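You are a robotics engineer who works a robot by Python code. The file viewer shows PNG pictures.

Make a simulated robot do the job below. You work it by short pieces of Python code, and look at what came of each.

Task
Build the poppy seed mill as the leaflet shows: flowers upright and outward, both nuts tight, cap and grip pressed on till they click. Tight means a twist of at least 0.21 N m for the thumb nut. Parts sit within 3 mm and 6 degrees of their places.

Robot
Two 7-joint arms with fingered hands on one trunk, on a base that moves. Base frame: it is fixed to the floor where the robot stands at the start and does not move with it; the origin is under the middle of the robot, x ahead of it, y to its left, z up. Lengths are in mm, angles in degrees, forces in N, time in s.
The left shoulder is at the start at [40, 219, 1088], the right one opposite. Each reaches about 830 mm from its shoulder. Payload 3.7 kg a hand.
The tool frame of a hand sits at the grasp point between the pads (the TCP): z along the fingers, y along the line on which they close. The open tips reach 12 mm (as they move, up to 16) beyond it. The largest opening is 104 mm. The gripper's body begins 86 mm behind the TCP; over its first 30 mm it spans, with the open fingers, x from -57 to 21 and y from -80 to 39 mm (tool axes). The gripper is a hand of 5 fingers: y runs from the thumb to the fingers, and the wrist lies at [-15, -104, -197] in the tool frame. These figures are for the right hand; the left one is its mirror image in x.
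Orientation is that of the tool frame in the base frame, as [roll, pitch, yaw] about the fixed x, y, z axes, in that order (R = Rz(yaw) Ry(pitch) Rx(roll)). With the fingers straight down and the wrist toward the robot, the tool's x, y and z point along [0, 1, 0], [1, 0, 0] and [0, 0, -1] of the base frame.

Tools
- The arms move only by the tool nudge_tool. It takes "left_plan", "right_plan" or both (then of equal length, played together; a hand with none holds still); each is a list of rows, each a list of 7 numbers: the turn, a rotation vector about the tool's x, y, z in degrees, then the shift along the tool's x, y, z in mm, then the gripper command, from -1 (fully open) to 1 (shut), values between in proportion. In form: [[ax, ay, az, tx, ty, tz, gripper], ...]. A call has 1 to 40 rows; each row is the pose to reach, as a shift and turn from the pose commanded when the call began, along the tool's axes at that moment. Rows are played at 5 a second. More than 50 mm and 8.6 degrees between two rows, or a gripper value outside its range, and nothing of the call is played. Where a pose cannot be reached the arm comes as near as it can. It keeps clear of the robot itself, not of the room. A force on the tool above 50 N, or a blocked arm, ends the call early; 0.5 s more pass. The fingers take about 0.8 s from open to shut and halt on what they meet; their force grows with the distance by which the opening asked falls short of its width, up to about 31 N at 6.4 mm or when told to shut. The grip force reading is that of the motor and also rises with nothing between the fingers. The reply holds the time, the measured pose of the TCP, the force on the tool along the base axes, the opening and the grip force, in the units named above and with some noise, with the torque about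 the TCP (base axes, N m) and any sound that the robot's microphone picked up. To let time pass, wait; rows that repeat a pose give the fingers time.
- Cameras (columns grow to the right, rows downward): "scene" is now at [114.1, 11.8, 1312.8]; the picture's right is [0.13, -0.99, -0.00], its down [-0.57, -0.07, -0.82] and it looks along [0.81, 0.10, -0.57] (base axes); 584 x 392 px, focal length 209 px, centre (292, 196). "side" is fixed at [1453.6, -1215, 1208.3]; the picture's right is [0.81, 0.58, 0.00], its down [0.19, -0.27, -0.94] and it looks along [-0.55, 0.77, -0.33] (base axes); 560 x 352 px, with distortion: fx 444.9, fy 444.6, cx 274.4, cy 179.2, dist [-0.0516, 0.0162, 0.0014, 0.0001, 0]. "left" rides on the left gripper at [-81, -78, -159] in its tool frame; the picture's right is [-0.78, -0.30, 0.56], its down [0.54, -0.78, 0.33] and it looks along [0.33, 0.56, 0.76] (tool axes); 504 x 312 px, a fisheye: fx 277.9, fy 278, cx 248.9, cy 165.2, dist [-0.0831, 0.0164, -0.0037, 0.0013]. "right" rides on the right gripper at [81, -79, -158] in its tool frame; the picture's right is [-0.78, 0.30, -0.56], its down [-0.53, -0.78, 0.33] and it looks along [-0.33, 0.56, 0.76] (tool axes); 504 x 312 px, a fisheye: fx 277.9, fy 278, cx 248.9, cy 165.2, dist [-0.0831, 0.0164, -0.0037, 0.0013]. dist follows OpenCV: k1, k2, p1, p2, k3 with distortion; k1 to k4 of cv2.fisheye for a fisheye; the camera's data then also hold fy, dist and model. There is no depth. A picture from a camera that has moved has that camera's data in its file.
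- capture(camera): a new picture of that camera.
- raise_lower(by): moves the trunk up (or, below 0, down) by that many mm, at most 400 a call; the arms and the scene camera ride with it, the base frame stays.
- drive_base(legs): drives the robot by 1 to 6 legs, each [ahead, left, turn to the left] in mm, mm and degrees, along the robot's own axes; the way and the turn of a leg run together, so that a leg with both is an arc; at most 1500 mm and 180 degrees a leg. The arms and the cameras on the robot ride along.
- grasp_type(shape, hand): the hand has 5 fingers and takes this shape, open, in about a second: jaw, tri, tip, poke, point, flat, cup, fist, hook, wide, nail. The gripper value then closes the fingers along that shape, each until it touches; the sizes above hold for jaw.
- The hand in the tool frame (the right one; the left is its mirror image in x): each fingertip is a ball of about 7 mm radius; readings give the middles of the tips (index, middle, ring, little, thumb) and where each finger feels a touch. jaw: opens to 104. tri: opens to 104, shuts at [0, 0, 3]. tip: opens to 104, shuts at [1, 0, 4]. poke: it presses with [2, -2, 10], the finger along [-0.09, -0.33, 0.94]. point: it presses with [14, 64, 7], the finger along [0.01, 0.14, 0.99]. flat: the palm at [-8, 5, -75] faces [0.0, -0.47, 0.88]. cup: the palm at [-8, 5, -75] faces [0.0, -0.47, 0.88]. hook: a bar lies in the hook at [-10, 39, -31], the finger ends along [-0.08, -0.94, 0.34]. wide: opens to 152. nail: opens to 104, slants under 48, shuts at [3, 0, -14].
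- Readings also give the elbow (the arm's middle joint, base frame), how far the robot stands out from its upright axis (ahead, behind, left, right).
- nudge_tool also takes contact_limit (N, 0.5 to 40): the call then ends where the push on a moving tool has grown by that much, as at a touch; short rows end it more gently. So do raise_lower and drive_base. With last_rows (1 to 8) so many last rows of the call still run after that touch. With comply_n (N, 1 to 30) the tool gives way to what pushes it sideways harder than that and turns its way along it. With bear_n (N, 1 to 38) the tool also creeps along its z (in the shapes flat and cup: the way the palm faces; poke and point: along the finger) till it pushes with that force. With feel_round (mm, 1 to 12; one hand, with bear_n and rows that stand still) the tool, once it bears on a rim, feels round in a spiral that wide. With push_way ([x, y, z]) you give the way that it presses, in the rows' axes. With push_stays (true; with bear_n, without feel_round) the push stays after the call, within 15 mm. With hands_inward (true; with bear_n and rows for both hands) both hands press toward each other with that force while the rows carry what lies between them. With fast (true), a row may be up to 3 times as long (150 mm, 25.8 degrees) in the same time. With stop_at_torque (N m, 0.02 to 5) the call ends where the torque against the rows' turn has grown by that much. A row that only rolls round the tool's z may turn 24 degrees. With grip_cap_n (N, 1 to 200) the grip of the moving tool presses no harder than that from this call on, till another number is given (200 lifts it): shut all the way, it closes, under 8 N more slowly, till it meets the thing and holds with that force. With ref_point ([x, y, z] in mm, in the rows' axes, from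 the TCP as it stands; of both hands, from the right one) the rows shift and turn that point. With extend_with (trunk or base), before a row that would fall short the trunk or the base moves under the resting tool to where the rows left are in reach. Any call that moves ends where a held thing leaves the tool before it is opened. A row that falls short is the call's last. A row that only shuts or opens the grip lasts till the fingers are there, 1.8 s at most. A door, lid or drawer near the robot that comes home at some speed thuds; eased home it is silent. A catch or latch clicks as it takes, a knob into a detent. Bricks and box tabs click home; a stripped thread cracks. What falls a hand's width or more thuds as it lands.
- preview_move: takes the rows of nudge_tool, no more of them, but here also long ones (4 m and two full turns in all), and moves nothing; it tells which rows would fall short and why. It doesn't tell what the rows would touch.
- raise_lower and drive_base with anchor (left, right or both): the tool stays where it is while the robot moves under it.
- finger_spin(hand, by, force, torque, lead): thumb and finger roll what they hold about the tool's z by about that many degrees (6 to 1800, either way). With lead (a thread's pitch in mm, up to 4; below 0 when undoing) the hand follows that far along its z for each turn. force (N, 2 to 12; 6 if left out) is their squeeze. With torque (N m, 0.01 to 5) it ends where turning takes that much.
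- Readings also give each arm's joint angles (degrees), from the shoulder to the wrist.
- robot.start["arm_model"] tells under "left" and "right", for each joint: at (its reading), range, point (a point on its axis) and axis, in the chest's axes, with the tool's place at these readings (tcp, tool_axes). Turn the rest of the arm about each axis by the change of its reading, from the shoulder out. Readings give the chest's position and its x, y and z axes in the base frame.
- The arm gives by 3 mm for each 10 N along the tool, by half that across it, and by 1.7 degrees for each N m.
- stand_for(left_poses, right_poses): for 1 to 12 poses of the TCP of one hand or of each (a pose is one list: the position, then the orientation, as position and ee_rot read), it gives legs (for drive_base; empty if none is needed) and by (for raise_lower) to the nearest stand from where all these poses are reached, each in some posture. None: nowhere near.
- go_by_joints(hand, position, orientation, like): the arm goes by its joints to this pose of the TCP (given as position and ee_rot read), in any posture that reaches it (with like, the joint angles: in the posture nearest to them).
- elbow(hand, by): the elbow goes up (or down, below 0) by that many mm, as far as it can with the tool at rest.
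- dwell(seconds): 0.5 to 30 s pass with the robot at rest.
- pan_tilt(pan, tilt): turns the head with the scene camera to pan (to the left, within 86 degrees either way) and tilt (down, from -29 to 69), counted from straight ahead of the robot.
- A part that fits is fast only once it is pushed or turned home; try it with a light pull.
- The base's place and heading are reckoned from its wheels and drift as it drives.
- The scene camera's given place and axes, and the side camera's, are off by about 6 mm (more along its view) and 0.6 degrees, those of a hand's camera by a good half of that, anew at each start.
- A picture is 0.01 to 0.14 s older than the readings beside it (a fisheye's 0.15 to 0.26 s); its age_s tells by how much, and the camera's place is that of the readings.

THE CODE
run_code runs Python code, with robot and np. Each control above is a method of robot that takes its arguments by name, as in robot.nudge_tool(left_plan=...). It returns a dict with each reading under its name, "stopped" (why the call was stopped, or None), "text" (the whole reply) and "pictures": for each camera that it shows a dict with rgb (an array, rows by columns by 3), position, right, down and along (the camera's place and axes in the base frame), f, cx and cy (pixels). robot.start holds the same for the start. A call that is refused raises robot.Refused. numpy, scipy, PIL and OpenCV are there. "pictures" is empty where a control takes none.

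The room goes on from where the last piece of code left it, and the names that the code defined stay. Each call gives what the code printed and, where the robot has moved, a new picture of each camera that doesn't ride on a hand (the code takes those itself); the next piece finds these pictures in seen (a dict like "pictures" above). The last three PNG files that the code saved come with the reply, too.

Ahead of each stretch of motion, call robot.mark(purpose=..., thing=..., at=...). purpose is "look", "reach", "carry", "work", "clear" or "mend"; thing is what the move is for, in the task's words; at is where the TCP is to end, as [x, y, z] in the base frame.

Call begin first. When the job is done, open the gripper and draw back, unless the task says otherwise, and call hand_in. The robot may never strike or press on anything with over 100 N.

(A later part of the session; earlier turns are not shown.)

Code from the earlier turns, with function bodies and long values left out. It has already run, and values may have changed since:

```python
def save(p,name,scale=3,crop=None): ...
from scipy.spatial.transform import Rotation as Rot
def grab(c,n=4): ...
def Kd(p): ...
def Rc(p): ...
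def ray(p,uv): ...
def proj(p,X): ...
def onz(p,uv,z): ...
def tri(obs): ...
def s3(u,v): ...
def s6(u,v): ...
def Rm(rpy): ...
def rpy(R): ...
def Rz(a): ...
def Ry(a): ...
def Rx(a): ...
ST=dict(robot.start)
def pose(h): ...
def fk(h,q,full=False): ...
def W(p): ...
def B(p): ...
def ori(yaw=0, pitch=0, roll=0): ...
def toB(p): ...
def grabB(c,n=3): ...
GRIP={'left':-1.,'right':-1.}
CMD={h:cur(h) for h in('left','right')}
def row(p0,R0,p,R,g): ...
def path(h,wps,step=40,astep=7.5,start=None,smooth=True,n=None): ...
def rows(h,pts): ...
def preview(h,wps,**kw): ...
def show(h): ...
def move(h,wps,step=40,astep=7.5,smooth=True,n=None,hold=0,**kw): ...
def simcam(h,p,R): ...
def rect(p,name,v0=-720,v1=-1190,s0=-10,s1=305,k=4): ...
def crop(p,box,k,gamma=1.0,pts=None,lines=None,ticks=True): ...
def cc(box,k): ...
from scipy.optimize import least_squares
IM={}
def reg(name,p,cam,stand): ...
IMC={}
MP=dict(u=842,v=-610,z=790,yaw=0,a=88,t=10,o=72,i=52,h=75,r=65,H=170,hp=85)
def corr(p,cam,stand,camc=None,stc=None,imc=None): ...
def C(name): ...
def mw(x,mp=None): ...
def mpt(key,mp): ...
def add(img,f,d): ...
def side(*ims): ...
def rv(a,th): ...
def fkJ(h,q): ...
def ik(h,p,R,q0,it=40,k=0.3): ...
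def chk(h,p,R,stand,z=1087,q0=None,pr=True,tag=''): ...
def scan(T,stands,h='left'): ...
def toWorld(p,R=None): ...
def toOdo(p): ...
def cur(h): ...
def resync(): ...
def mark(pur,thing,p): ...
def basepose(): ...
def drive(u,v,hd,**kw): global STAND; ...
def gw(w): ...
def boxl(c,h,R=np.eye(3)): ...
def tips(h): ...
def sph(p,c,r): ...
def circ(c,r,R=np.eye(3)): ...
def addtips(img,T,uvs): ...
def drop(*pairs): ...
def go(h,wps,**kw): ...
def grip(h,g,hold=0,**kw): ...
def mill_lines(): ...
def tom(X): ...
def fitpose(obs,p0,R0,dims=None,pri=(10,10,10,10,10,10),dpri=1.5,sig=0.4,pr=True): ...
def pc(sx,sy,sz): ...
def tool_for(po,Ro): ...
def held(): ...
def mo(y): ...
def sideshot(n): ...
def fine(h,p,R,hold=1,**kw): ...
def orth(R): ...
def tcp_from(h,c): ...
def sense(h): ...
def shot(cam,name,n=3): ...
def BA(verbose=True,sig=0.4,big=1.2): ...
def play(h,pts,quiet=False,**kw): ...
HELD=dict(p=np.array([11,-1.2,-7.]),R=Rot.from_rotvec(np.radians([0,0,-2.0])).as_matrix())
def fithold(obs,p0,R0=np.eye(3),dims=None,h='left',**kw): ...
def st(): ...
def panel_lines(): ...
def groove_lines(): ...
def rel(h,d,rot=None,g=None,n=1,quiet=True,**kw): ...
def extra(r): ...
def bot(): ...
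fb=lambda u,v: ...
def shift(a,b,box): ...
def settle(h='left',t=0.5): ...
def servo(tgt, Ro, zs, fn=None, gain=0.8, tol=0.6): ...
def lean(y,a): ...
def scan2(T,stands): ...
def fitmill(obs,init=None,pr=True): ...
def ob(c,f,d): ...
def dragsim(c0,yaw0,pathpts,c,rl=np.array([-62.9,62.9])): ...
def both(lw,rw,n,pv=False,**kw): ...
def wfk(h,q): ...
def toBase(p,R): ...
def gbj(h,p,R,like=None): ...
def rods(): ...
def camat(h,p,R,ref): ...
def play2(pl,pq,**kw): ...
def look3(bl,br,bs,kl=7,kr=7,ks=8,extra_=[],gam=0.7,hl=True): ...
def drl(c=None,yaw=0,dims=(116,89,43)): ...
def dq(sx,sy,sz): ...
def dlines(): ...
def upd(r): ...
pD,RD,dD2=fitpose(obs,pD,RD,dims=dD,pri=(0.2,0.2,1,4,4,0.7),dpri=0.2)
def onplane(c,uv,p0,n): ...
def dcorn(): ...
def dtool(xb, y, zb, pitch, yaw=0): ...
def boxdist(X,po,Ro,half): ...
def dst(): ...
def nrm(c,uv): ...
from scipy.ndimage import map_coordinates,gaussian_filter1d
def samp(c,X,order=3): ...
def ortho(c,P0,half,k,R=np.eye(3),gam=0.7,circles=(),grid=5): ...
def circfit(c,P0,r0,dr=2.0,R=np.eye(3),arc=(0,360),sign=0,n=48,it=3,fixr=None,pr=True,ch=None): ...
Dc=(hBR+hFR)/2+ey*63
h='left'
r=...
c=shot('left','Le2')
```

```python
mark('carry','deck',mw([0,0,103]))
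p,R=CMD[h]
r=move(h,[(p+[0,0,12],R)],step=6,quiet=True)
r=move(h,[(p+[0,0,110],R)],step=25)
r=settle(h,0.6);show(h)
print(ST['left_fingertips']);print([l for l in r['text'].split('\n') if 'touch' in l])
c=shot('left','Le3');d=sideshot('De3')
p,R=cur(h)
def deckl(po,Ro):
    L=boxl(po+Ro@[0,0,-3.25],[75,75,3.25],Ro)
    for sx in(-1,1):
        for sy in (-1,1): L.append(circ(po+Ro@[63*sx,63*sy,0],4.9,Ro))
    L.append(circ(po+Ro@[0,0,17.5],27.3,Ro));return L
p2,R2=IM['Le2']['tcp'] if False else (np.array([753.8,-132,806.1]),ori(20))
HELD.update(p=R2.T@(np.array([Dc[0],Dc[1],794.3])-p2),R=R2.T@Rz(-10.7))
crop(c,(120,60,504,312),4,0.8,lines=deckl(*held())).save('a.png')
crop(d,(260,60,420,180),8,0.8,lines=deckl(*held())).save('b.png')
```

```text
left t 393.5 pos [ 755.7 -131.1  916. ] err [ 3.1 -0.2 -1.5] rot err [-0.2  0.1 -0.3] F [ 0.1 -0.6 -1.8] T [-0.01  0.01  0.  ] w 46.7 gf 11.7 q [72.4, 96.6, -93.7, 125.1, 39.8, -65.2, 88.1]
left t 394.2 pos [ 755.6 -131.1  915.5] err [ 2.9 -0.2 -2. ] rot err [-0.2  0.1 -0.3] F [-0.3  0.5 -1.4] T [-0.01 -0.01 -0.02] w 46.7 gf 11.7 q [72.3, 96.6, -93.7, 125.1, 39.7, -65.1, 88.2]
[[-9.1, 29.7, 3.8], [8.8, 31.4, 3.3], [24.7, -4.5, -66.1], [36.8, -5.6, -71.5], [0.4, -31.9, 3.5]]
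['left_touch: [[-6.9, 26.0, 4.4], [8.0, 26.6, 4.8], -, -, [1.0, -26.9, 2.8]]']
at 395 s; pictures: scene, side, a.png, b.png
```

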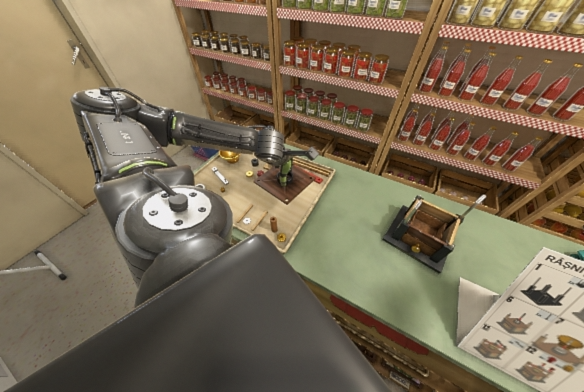

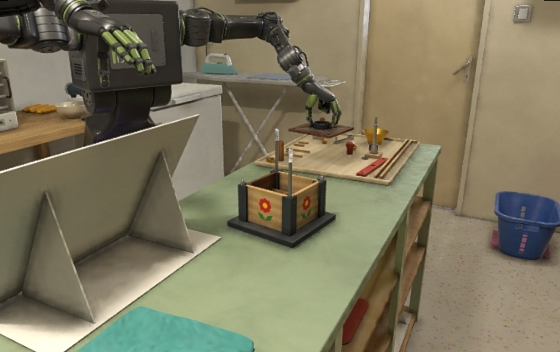

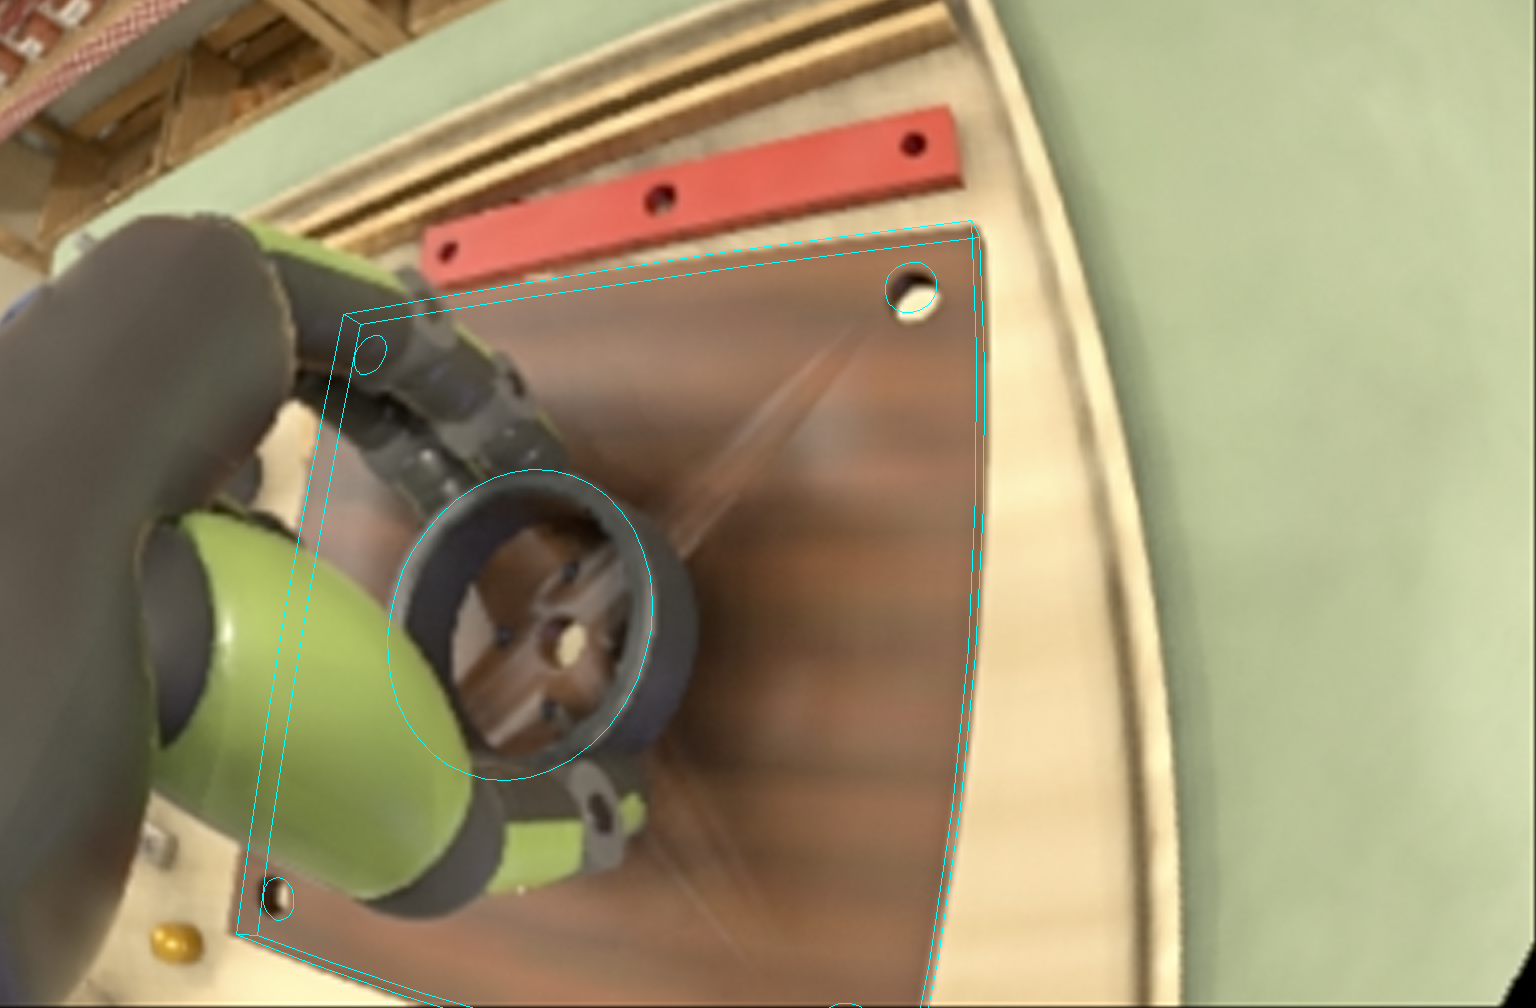

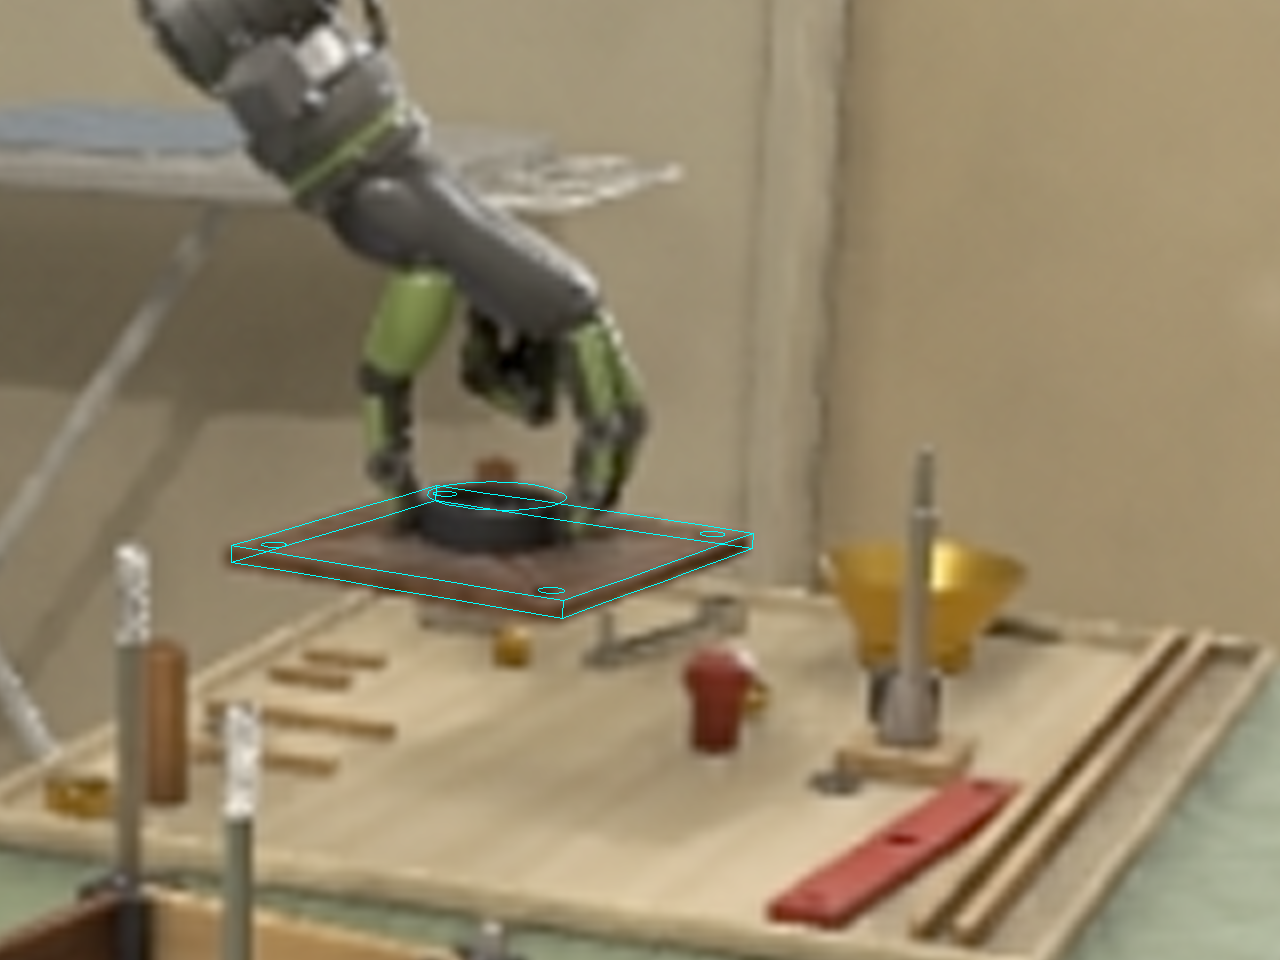

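```python
pt,Rt=tool_for(mw([0,0,207]),Rz(MP['yaw']))
print(pt,rpy(Rt))
r=move(h,[([772,-200,975],Rt),([812,-370,1020],Rt),(pt+[0,0,3],Rt)],step=30)
r=settle(h,0.8);show(h)
print([l for l in r['text'].split('\n') if 'touch' in l])
c=shot('left','Le4',5);d=sideshot('De4');cr=shot('right','Re4',5);s=shot('scene','Se4',3)
L=deckl(*held())+[(l,(255,0,255)) for l in rods()]
crop(c,(120,60,504,312),4,0.8,lines=L).save('a.png')
side(crop(d,(200,80,360,230),6,0.8,lines=L),crop(cr,(20,0,200,180),5,0.8,lines=L)).save('b.png')
```

```text
[ 835.92608451 -596.62059093 1014.57456509] [180.           0.         110.10173031]
left t 400.7 pos [ 836.7 -596.8 1017.3] err [ 0.7 -0.2 -0.2] rot err [-0.1  0.  -0.4] F [ 0.7  0.6 -2.1] T [-0.   -0.02  0.01] w 46.6 gf 11.9 q [88.9, 10.3, -85.7, 68.3, 50.6, -99.1, 96.7]
left t 401.6 pos [ 835.9 -597.4 1017.7] err [ 0.  -0.8  0.1] rot err [-0.  -0.  -0.4] F [-1.  -0.2 -1. ] T [ 0.01 -0.   -0.01] w 46.6 gf 12.4 q [88.9, 10.3, -85.7, 68.3, 50.6, -99.1, 96.7]
['left_touch: [[-8.5, 26.0, 4.1], [7.6, 27.0, 4.1], -, -, [1.0, -27.3, 3.2]]']
at 403 s; pictures: scene, side, a.png, b.png
```

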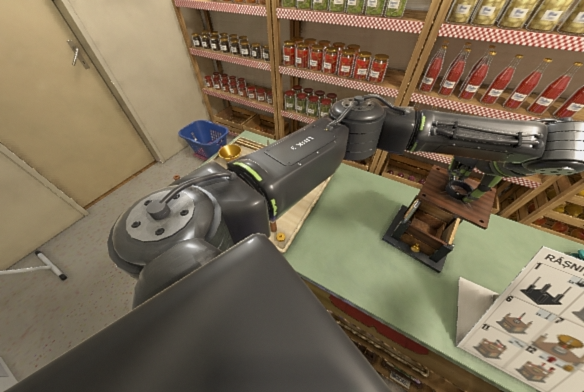

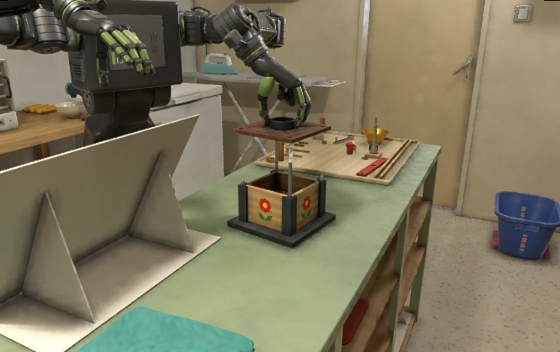

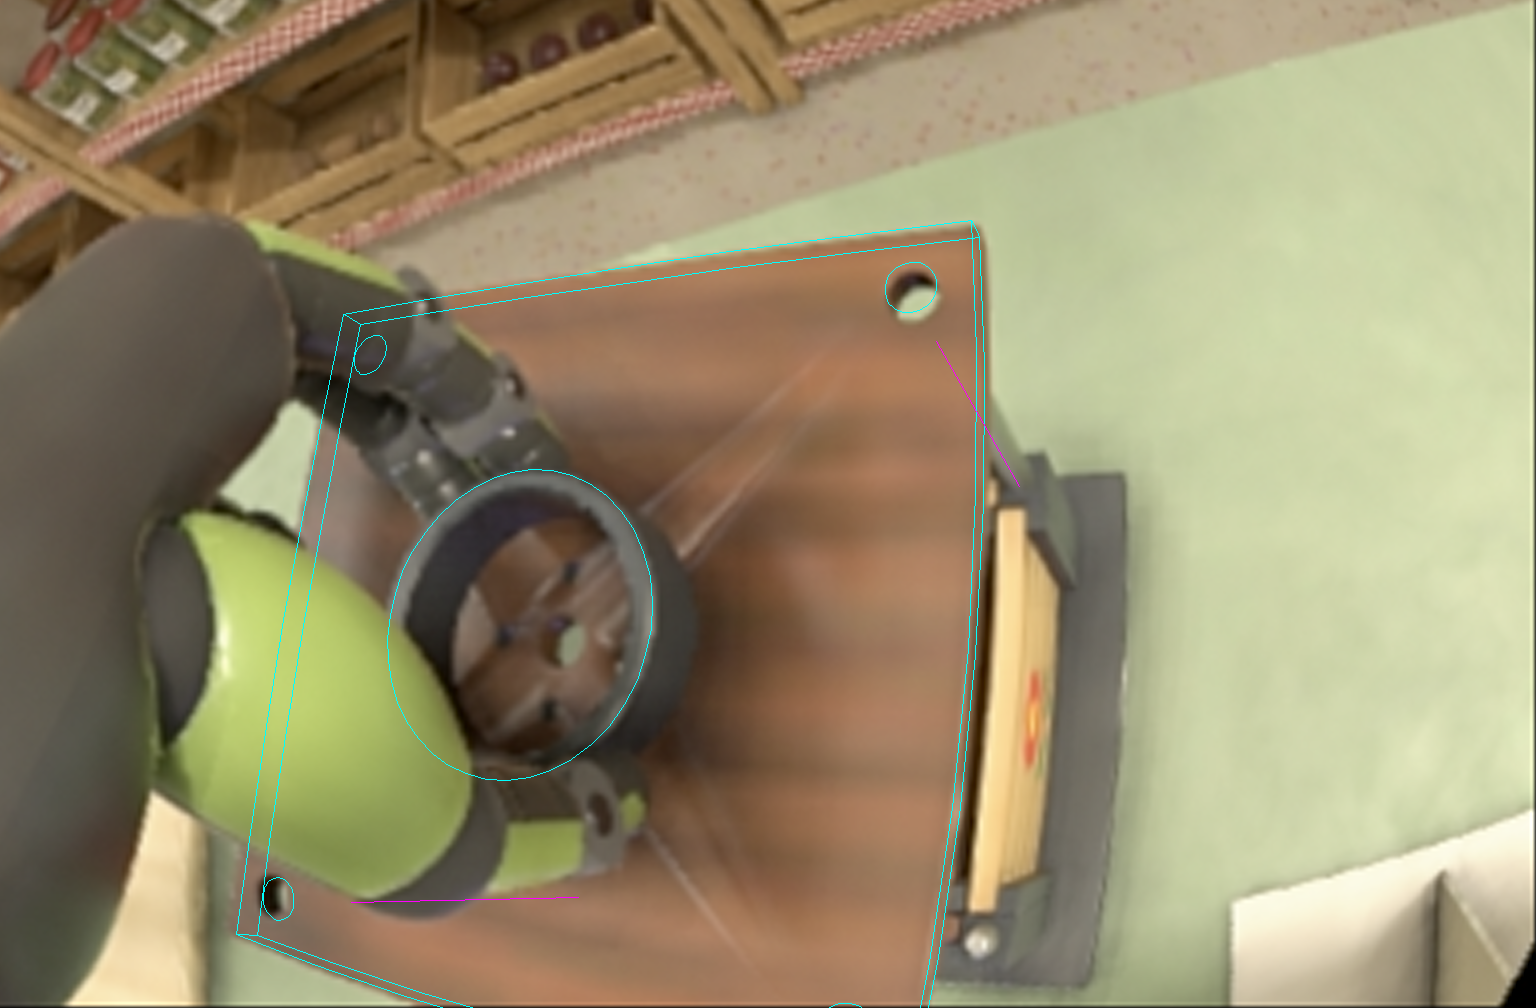

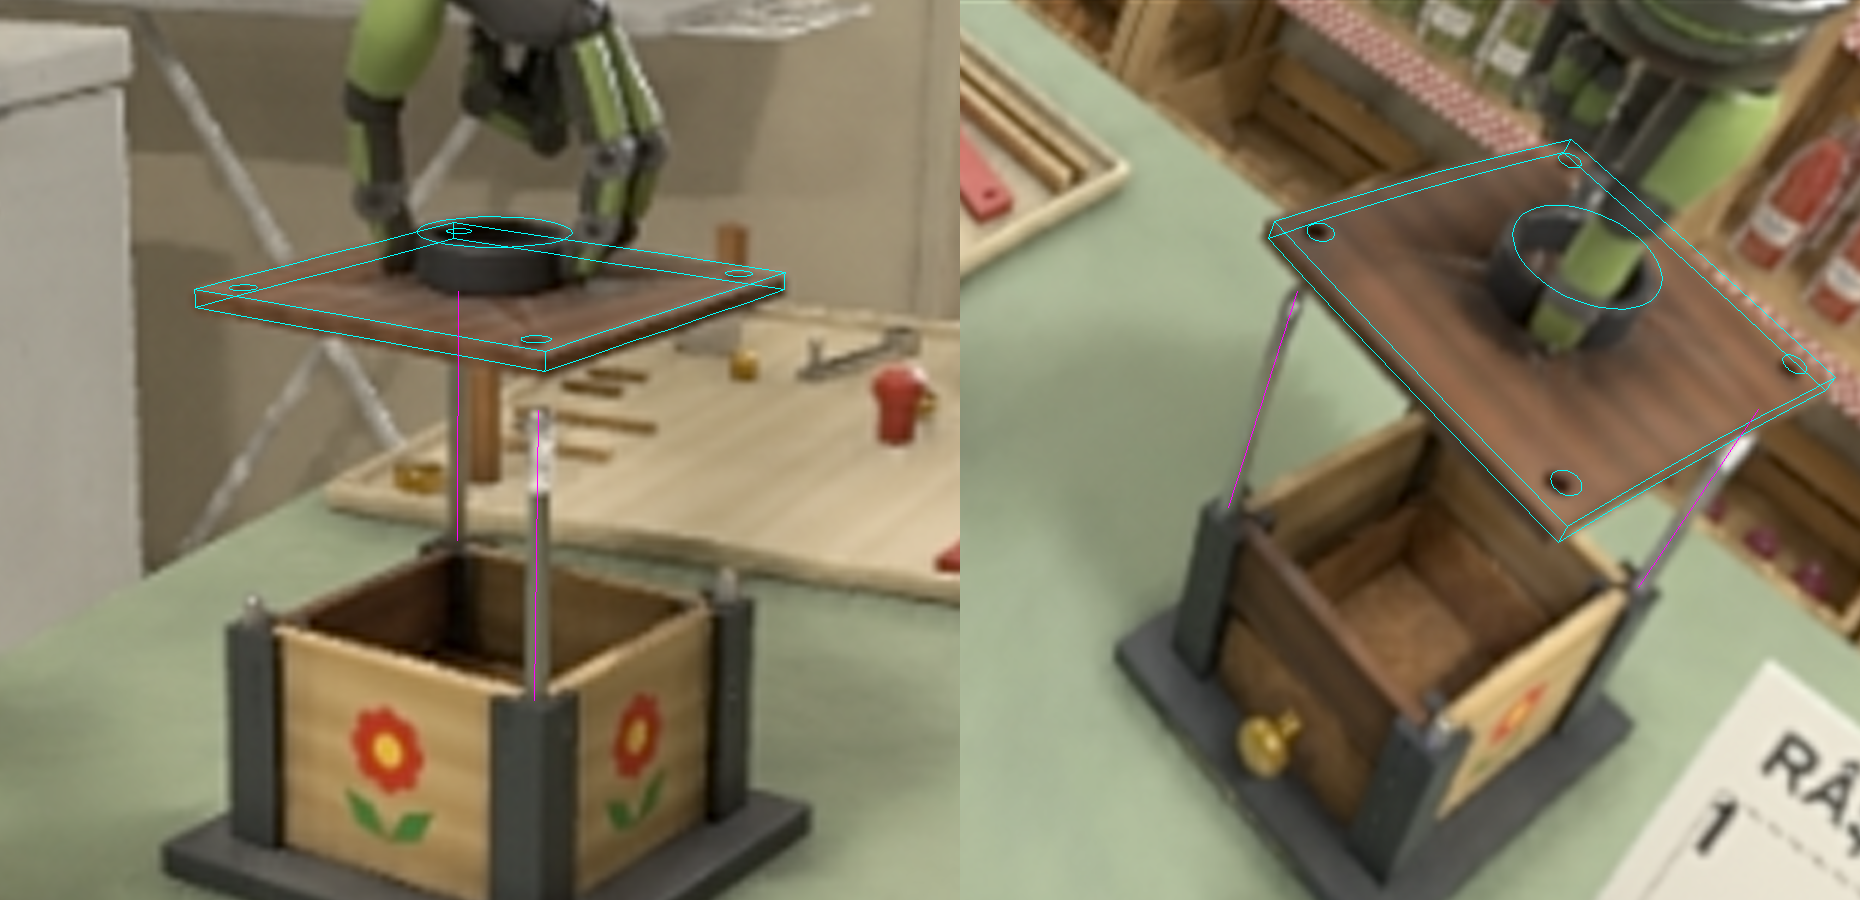

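```python
def edgefit(obs,p0,R0,pri=(3,3,3,3,3,3),rng=2.5,it=4,dims=None,dpri=1.0,pr=True,sig=0.3):
    """obs: list of (cam, curve) ; curve: Nx3 object points or fn(dims). searches image edges along normals"""
    dims=np.array(dims if dims is not None else [],float)
    def un(x): return p0+R0@x[3:6],R0@Rot.from_rotvec(np.radians(x[:3])).as_matrix(),dims+x[6:]
    x=np.zeros(6+len(dims))
    for k in range(it):
        p,R,d=un(x);M=[]
        for o in obs:
            c,cv=o[:2];sg=o[2] if len(o)>2 else 0
            X=np.array(cv(d) if callable(cv) else cv,float);uv=proj(c,p+X@R.T)
            t=np.gradient(uv,axis=0);t/=np.linalg.norm(t,axis=1)[:,None];nn=np.c_[t[:,1],-t[:,0]]
            rr=rng if k<2 else min(rng,1.5)
            ss=np.arange(-rr,rr+.01,0.1);G=uv[:,None]+nn[:,None]*ss[None,:,None]
            a=np.asarray(c['rgb']).astype(np.float32)
            v=np.stack([map_coordinates(a[...,i],[G[...,1],G[...,0]],order=3,mode='nearest') for i in range(3)],-1)
            g=gaussian_filter1d(v,3,axis=1,order=1,mode='nearest')
            m=np.linalg.norm(g,axis=-1) if sg==0 else sg*g.sum(-1)
            j=m.argmax(1);w=np.clip(m.max(1)/1.0,0,1)*((j>1)&(j<len(ss)-2))
            M.append((c,cv,uv+nn*ss[j][:,None],nn,w))
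        def res(x):
            p,R,d=un(x)
            r=[w*((proj(c,p+np.array(cv(d) if callable(cv) else cv,float)@R.T)-E)*nn).sum(1)/sig for c,cv,E,nn,w in M]
            return np.r_[np.concatenate(r),x[:6]/np.array(pri),x[6:]/dpri]
        s=least_squares(res,x,loss='soft_l1');x=s.x
    p,R,d=un(x)
    if pr:
        sd=np.sqrt(np.diag(np.linalg.inv(s.jac.T@s.jac)))
        i=0;rm=[]
        for c,cv,E,nn,w in M: rm.append(round(float(np.mean(s.fun[i:i+len(w)])*sig),2));i+=len(w)
        print('edgefit',x[:6].round(2),'dims',d.round(2),'sd',sd.round(2),'mean res',rm)
    return p,R,d
def seg(a,b,n=10): return np.linspace(np.array(a,float),np.array(b,float),n)
def arc(c,r,a0=0,a1=360,n=16): 
    t=np.radians(np.linspace(a0,a1,n));return np.array(c,float)+np.c_[r*np.cos(t),r*np.sin(t),0*t]
def deck_left(c):
    return [(c,lambda d:seg([d[0],-70,0],[d[0],25,0],14)),(c,lambda d:seg([70,-d[0],0],[45,-d[0],0],6)),(c,lambda d:seg([30,-d[0],0],[-50,-d[0],0],12)),
            (c,lambda d:seg([-d[0],70,0],[-d[0],25,0],8)),(c,lambda d:seg([-62,d[0],0],[-72,d[0],0],4)),(c,lambda d:seg([50,d[0],0],[32,d[0],0],5)),
            (c,lambda d:arc([63,-63,0],d[1])),(c,lambda d:arc([-63,63,0],d[1],n=12))]
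po,Ro=held()
p1,R1,d1=edgefit(deck_left(c),po,Ro,dims=[75,4.9],dpri=(0.2,0.5))
print(tom(p1),rpy(Rz(MP['yaw']).T@R1))
L=deckl(p1,R1)+[(l,(255,0,255)) for l in rods()+mill_lines()]+[(circ(mw([-62.9,-62.9,92]),3.5),(255,255,0))]
crop(c,(300,100,430,312),7,0.7,lines=L).save('a.png')
crop(cr,(40,20,200,180),8,0.7,lines=L).save('b.png')
```

```text
edgefit [ 1.4   1.57 -0.12  0.87  0.39 -1.44] dims [76.54  4.51] sd [0.17 0.2  0.11 0.17 0.19 0.31 0.14 0.09] mean res [-0.08, -0.25, -0.14, -0.35, -0.3, 0.17, 0.15, -0.21]
[  1.05901642  -0.36665936 208.63343271] [ 1.36291958  1.53125735 -0.49067717]
at 403 s; pictures: a.png, b.png
```

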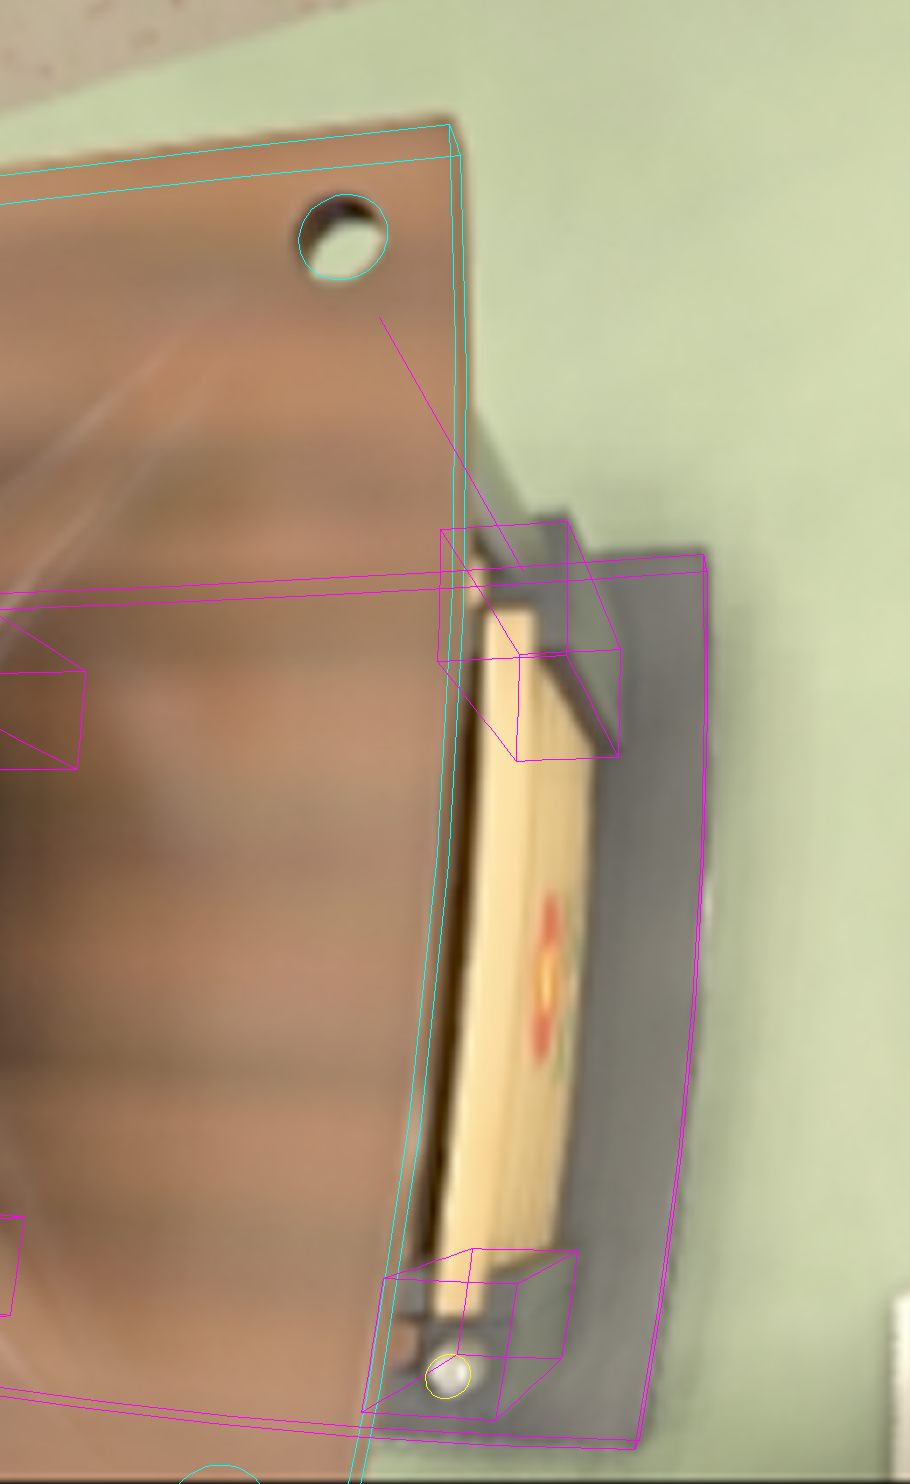

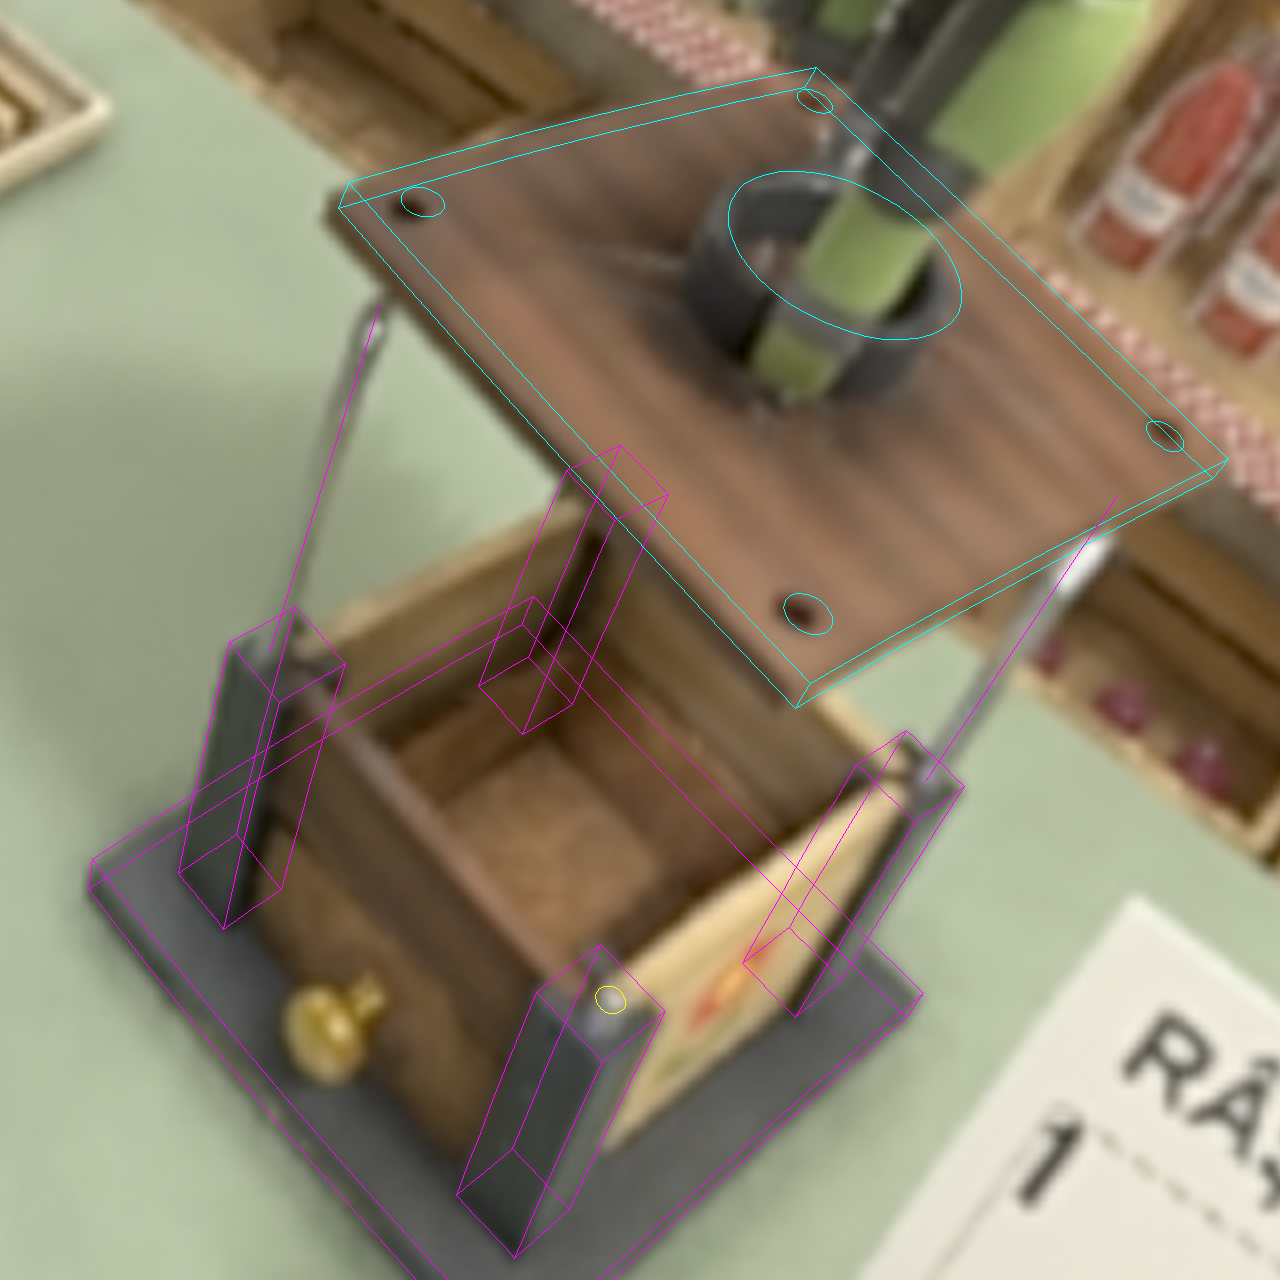

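```python
def rodsil(c,P,z0,z1,r,n=10):
    """silhouette lines of a vertical rod, mill axes"""
    v=(tom(c['position'])-[P[0],P[1],0])[:2];v/=np.linalg.norm(v);t=np.array([-v[1],v[0],0])
    return [(c,(lambda d,s=s:seg(np.array([P[0],P[1],z0])+s*t*(r+d[0]),np.array([P[0],P[1],z1])+s*t*(r+d[0]),n))) for s in(1,-1)]
rr=MP['r'];a=MP['a'];o=MP['o'];i_=MP['i'];hh=MP['h']
d=sideshot('De4');d=shot('side','De4',10);IMC['De4']=IMC['D'];d=C('De4')
Q=Rz(MP['yaw'])
def rodoff(c,P,z0,z1,r=3.5):
    p,R,dd=edgefit(rodsil(c,P,z0,z1,r),mw([0,0,0]),Q,pri=(.01,.01,.01,3,3,.01),dims=[0],pr=False,rng=2)
    v=(tom(c['position'])-[P[0],P[1],0])[:2];v/=np.linalg.norm(v);t=np.array([-v[1],v[0]])
    print(' rod',P,'t',t.round(2),'off %.2f'%(tom(p)[:2]@t),'dr %.2f'%dd[0]);return t,tom(p)[:2]@t
for nm,cam in(('right',cr),('side',d)):
    print(nm)
    rodoff(cam,(-rr,rr),110,150);rodoff(cam,(rr,-rr),100,150);rodoff(cam,(rr,-rr),160,178,4)
print('left');rodoff(c,(rr,-rr),92,104)
def deck_right(c):
    return [(c,lambda d:seg([-d[0],70,-d[2]],[-d[0],-20,-d[2]],12)),(c,lambda d:seg([-70,d[0],0],[50,d[0],0],12)),(c,lambda d:seg([-65,-d[0],-d[2]],[30,-d[0],-d[2]],12)),(c,lambda d:seg([d[0],-70,0],[d[0],-30,0],6)),
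            (c,lambda d:arc([-63,63,0],d[1],n=12)),(c,lambda d:arc([-63,-63,0],d[1],n=12)),(c,lambda d:arc([63,-63,0],d[1],n=12))]
p2,R2,d2=edgefit(deck_right(cr),po,Ro,dims=[76,4.5,6.5],dpri=(0.2,0.3,0.5));print(tom(p2),rpy(Q.T@R2))
p3,R3,d3=edgefit(deck_right(cr)+[(x[0],x[1]) for x in deck_left(c)],po,Ro,dims=[76,4.5,6.5],dpri=(0.5,0.3,0.5));print(tom(p3),rpy(Q.T@R3))
L=deckl(p3,R3)+[(l,(255,0,255)) for l in rods()]
crop(d,(225,105,340,185),14,0.7,lines=L).save('a.png')
```

```text
right
 rod (np.float64(-62.9092184662489), np.float64(62.9092184662489)) t [ 0.66 -0.75] off 1.40 dr -1.04
 rod (np.float64(62.9092184662489), np.float64(-62.9092184662489)) t [ 0.28 -0.96] off 0.28 dr 0.44
 rod (np.float64(62.9092184662489), np.float64(-62.9092184662489)) t [ 0.28 -0.96] off 2.33 dr -1.37
side
 rod (np.float64(-62.9092184662489), np.float64(62.9092184662489)) t [0.8 0.6] off 0.44 dr 1.08
 rod (np.float64(62.9092184662489), np.float64(-62.9092184662489)) t [0.82 0.57] off 0.49 dr 0.10
 rod (np.float64(62.9092184662489), np.float64(-62.9092184662489)) t [0.82 0.57] off 1.17 dr -0.68
left
 rod (np.float64(62.9092184662489), np.float64(-62.9092184662489)) t [ 0.48 -0.88] off -0.00 dr 2.01
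edgefit [ 0.    0.49 -0.77 -2.54  0.67 -0.26] dims [76.45  4.01  6.43] sd [0.15 0.15 0.14 0.71 0.39 0.53 0.27 0.12 0.34] mean res [-0.01, -0.15, 0.18, 0.31, -0.03, -0.09, 0.08]
[-2.35566727e+00 -6.05876333e-02  2.09812070e+02] [-0.03629037  0.44501202 -1.16643746]
edgefit [ 0.32  0.37 -1.15 -0.43  1.04 -1.55] dims [77.1   3.7   6.46] sd [0.12 0.12 0.09 0.14 0.12 0.19 0.11 0.09 0.28] mean res [0.1, -0.1, -0.19, 0.05, 0.04, 0.09, 0.22, -0.08, 0.39, -0.7, -0.56, -0.13, 0.34, -0.45, 0.32]
[ -0.2346008    0.29077329 208.52739065] [ 0.28313658  0.32634739 -1.541348  ]
at 406 s; pictures: a.png
```

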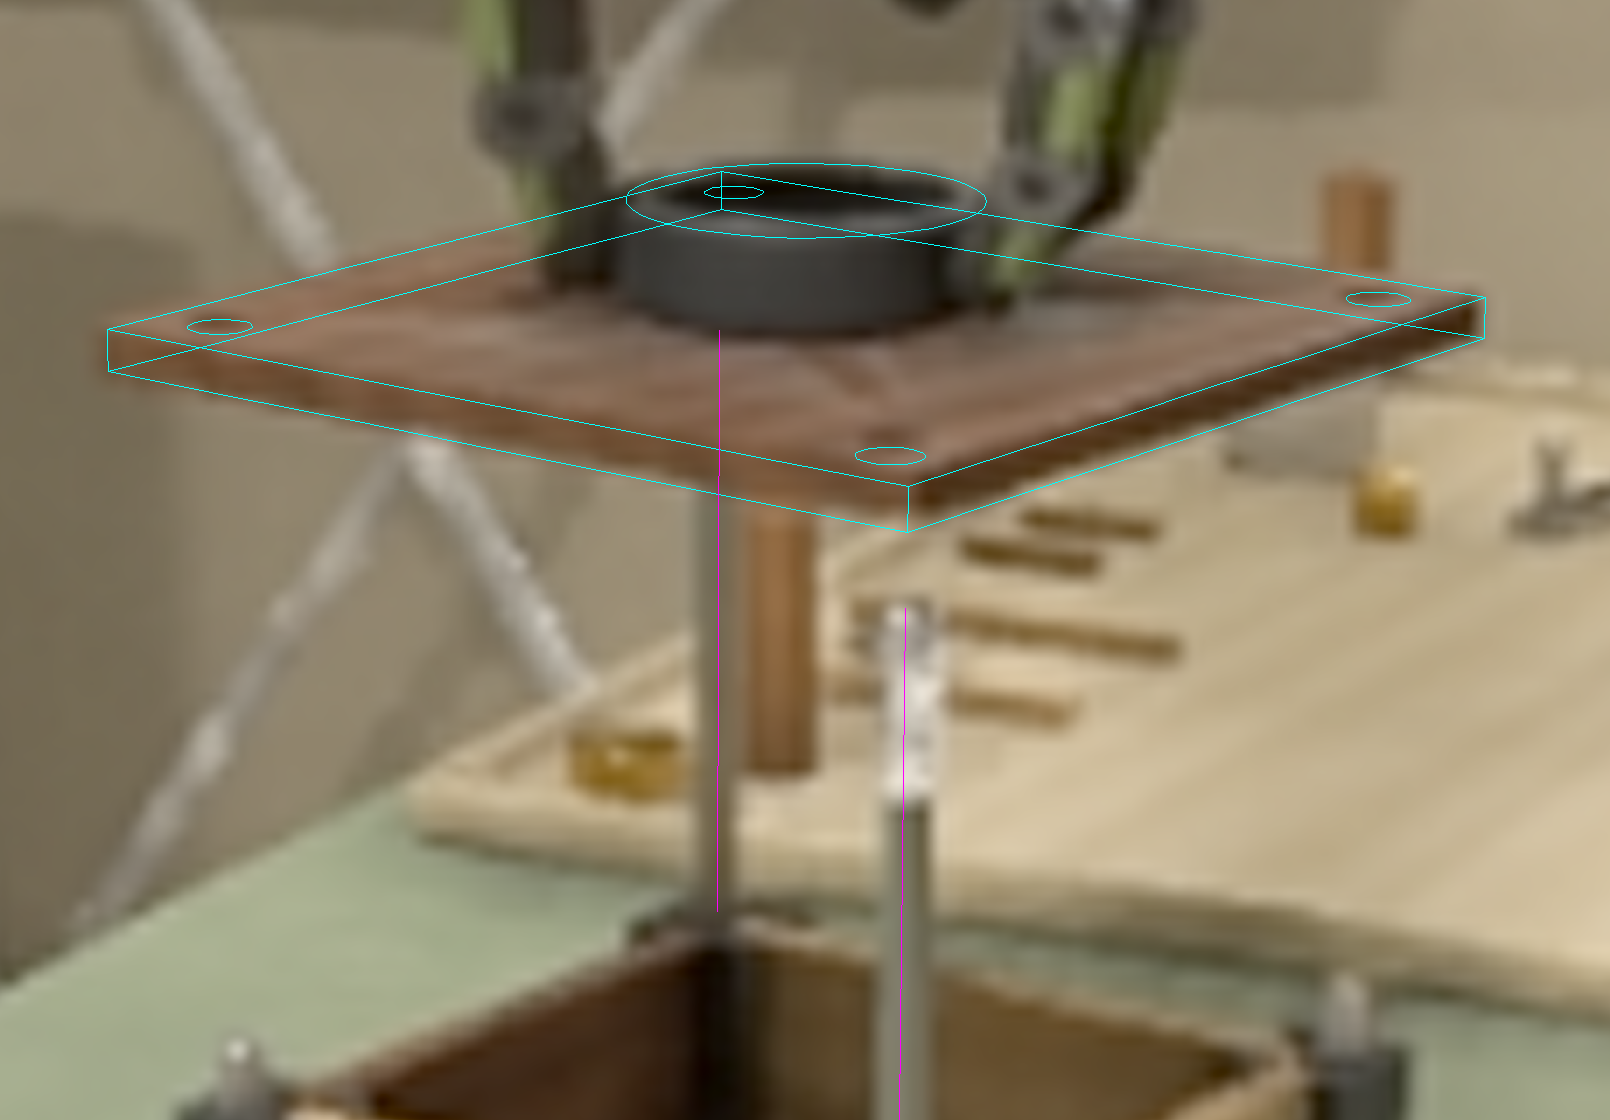

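```python
def deck_left(c):
    return [(c,lambda d:seg([d[0],-70,0],[d[0],25,0],14)),(c,lambda d:seg([70,-d[0],-6.5],[48,-d[0],-6.5],6)),(c,lambda d:seg([15,-d[0],-6.5],[-45,-d[0],-6.5],10),-1),
            (c,lambda d:seg([-d[0],70,0],[-d[0],25,0],8)),(c,lambda d:seg([-62,d[0],0],[-72,d[0],0],4)),(c,lambda d:seg([50,d[0],0],[32,d[0],0],5)),
            (c,lambda d:arc([63,-63,0],d[1])),(c,lambda d:arc([-63,63,0],d[1],n=12))]
ob_=deck_left(c);ob_.pop(2)
for pri in ((3,3,3,3,3,3),(.1,.1,3,3,3,3)):
    p1,R1,d1=edgefit(ob_,po,Ro,pri=pri,dims=[76,4.7],dpri=(1,0.5));print(tom(p1),rpy(Q.T@R1))
# same in the picture taken when it lay flat on the tray
c2=C('Le2');p4,R4,d4=edgefit(deck_left(c2)[:2]+deck_left(c2)[3:],np.array([Dc[0],Dc[1],794.3]),Rz(-10.7),pri=(3,3,3,3,3,3),dims=[76,4.7],dpri=(1,0.5));print(p4,rpy(R4))
def mill_left(c):
    return [(c,seg([a,-a+1,0],[a,-72,0],5)),(c,seg([85,-a,0],[-85,-a,0],16)),(c,seg([-a,-85,0],[-a,-55,0],5)),(c,seg([o,-69,hh],[o,-62,hh],3)),(c,seg([o,-o,hh-5],[o,-o,65],4)),(c,arc([-rr,-rr,92],3.3,n=10))]
pm,Rm,_=edgefit(mill_left(c),mw([0,0,0]),Q,pri=(.05,.05,3,3,3,.5));print(tom(pm),rpy(Q.T@Rm))
def mill_right(c):
    return [(c,seg([-a,80,-12.3],[-a,-80,-12.3],16)),(c,seg([-85,a,0],[-55,a,0],5)),(c,seg([a,-85,0],[a,-72,0],4)),(c,seg([80,-a,-12.3],[-60,-a,-12.3],12)),(c,seg([-o,o,25],[-o,o,80],8)),(c,seg([o,-o,30],[o,-o,80],8)),(c,seg([-o,-i_,30],[-o,-i_,70],5))]
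pm,Rm,_=edgefit(mill_right(cr),mw([0,0,0]),Q,pri=(.05,.05,3,3,3,.5));print(tom(pm),rpy(Q.T@Rm))
p2,R2,d2=edgefit(deck_right(cr),po,Ro,pri=(1,1,3,3,3,3),dims=[76.3,4.5,6.5],dpri=(0.2,0.3,0.5));print(tom(p2),rpy(Q.T@R2))
def deck_side(c):
    return [(c,lambda d:seg([-70,-d[0],-6.5],[-10,-d[0],-6.5],10)),(c,lambda d:seg([d[0],-70,-6.5],[d[0],30,-6.5],12)),(c,lambda d:seg([-d[0],-70,0],[-d[0],0,0],10)),(c,lambda d:seg([70,d[0],0],[20,d[0],0],6)),(c,lambda d:seg([-d[0],-d[0],-1],[-d[0],-d[0],-5],3)),(c,lambda d:seg([d[0],d[0],-1],[d[0],d[0],-5],3)),(c,lambda d:seg([d[0],-d[0],-1],[d[0],-d[0],-5],3))]
p5,R5,d5=edgefit(deck_side(d),po,Ro,pri=(1,1,3,3,3,3),dims=[76.3],dpri=(0.2,));print(tom(p5),rpy(Q.T@R5))
```

```text
edgefit [ 0.24  0.51 -0.8  -0.28  0.85 -0.07] dims [75.89  4.64] sd [0.31 0.28 0.21 0.31 0.13 0.46 0.14 0.06] mean res [-0.03, -0.12, -0.09, -0.01, 0.21, 0.02, -0.25]
[-9.46843923e-02  1.03165132e-01  2.09998988e+02] [ 0.20402531  0.47334275 -1.1870346 ]
edgefit [-0.01  0.08 -1.07 -0.71  0.65  0.6 ] dims [75.66  4.58] sd [0.09 0.12 0.08 0.12 0.13 0.24 0.11 0.06] mean res [-0.07, -0.16, -0.03, 0.06, 0.13, -0.05, -0.18]
[-5.23788023e-01 -9.37369372e-02  2.10671929e+02] [-0.04618924  0.03295364 -1.45856508]
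edgefit [-0.13  0.1  -0.21  0.01  0.27  0.7 ] dims [75.68  4.72] sd [0.29 0.24 0.2  0.27 0.12 0.4  0.12 0.06] mean res [-0.09, -0.12, 0.01, -0.08, 0.22, 0.0, -0.08]
[ 752.72431211 -130.15361644  795.0002628 ] [ -0.13015624   0.10288035 -10.91075086]
edgefit [-0.61 -0.02  0.31  0.61 -1.96  2.3 ] dims [] sd [0.18 0.05 0.13 0.21 0.17 0.61] mean res [0.12, -0.16, -0.0, 0.15, 0.07, -0.32]
[ 0.60806603 -1.96125275  2.3003953 ] [-0.61440355 -0.01595818  0.31114234]
edgefit [-0.01 -0.01  0.18 -2.39 -1.14  0.05] dims [] sd [0.05 0.05 0.13 0.3  0.19 0.43] mean res [0.08, -0.09, 0.21, -0.11, 0.2, -0.14, -0.4]
[-2.38764501 -1.14227642  0.04954665] [-0.00932103 -0.00837114  0.18354349]
edgefit [-0.    0.46 -0.8  -2.38  0.76 -0.39] dims [76.52  4.02  6.37] sd [0.14 0.15 0.14 0.69 0.38 0.52 0.23 0.12 0.31] mean res [-0.01, -0.14, 0.18, 0.29, -0.03, -0.09, 0.08]
[-2.19536972e+00  2.98466329e-02  2.09676492e+02] [-0.03923166  0.41931972 -1.1919654 ]
edgefit [ 0.2   0.14 -0.12 -3.32  3.36 -2.01] dims [75.69] sd [0.19 0.16 0.23 2.92 3.98 1.12 0.44] mean res [0.02, -0.03, 0.12, -0.14, -0.15, 0.07, 0.03]
[ -3.11811215   2.63606396 208.05547184] [ 0.16877181  0.10312321 -0.50994689]
at 406 s; pictures: none, as the robot has not moved
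```

```python
p,R=cur(h)
pD=mw([-0.3,0.1,210]);RD=Q@Rot.from_rotvec(np.radians([0.1,0.35,-1.25])).as_matrix()
HELD.update(p=R.T@(pD-p),R=R.T@RD)
def goheld(pm,dyaw=0,h='left',step=8,Rm=None,**kw):
    """move so the held part goes to pm (mill axes), relative to the command in force (keeps the arm's standing error)"""
    Q=Rz(MP['yaw']);pt,Rt=tool_for(mw(pm),Q@Rz(dyaw) if Rm is None else Q@Rm);p,R=cur(h);pc_,Rc_=CMD[h]
    return move(h,[(pc_+(pt-p),Rt@R.T@Rc_)],step=step,astep=3,**kw)
r=goheld([0.7,-0.4,195.5],0.15,contact_limit=2.5)
settle(h,0.6);show(h)
c=shot('left','Le5',5);d=shot('side','De5',8);IMC['De5']=IMC['D'];d=C('De5');cr=shot('right','Re5',5)
po,Ro=held();print('held',tom(po),rpy(Q.T@Ro))
def deckfits():
    po,Ro=held()
    ob_=deck_left(c);ob_.pop(2)
    p1,R1,d1=edgefit(ob_,po,Ro,pri=(1,1,3,3,3,3),dims=[75.8,4.7],dpri=(0.2,0.5),pr=False);print('left',tom(p1).round(2),rpy(Q.T@R1).round(2))
    p2,R2,d2=edgefit(deck_right(cr),po,Ro,pri=(1,1,3,3,3,3),dims=[76.3,4.5,6.5],dpri=(0.2,0.3,0.5),pr=False);print('right',tom(p2).round(2),rpy(Q.T@R2).round(2))
    return p1,R1
p1,R1=deckfits()
L=deckl(p1,R1)+[(l,(255,0,255)) for l in rods()]+[(circ(mw([s*rr,-s*rr,MP['H']]),3.5),(255,255,0)) for s in(1,-1)]
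side(crop(c,(325,110,385,190),10,0.7,lines=L),crop(c,(170,255,230,312),14,0.7,lines=L)).save('a.png')
side(crop(cr,(60,30,200,130),7,0.7),crop(d,(225,115,340,185),8,0.7)).save('b.png')
```

```text
Traceback (most recent call last):
  File "code159", line 1, in <module>
    p,R=cur(h)
        ~~~^^^
  File "code20", line 9, in cur
    p,R=pose(h); return toWorld(B(p),RB.T@R)
        ~~~~^^^
  File "code4", line 16, in pose
    def pose(h): return np.array(ST[h+'_position'],float),Rm(ST[h+'_ee_rot'])
                                                          ~~^^^^^^^^^^^^^^^^^
TypeError: 'numpy.ndarray' object is not callable
at 406 s; pictures: none, as the robot has not moved
```

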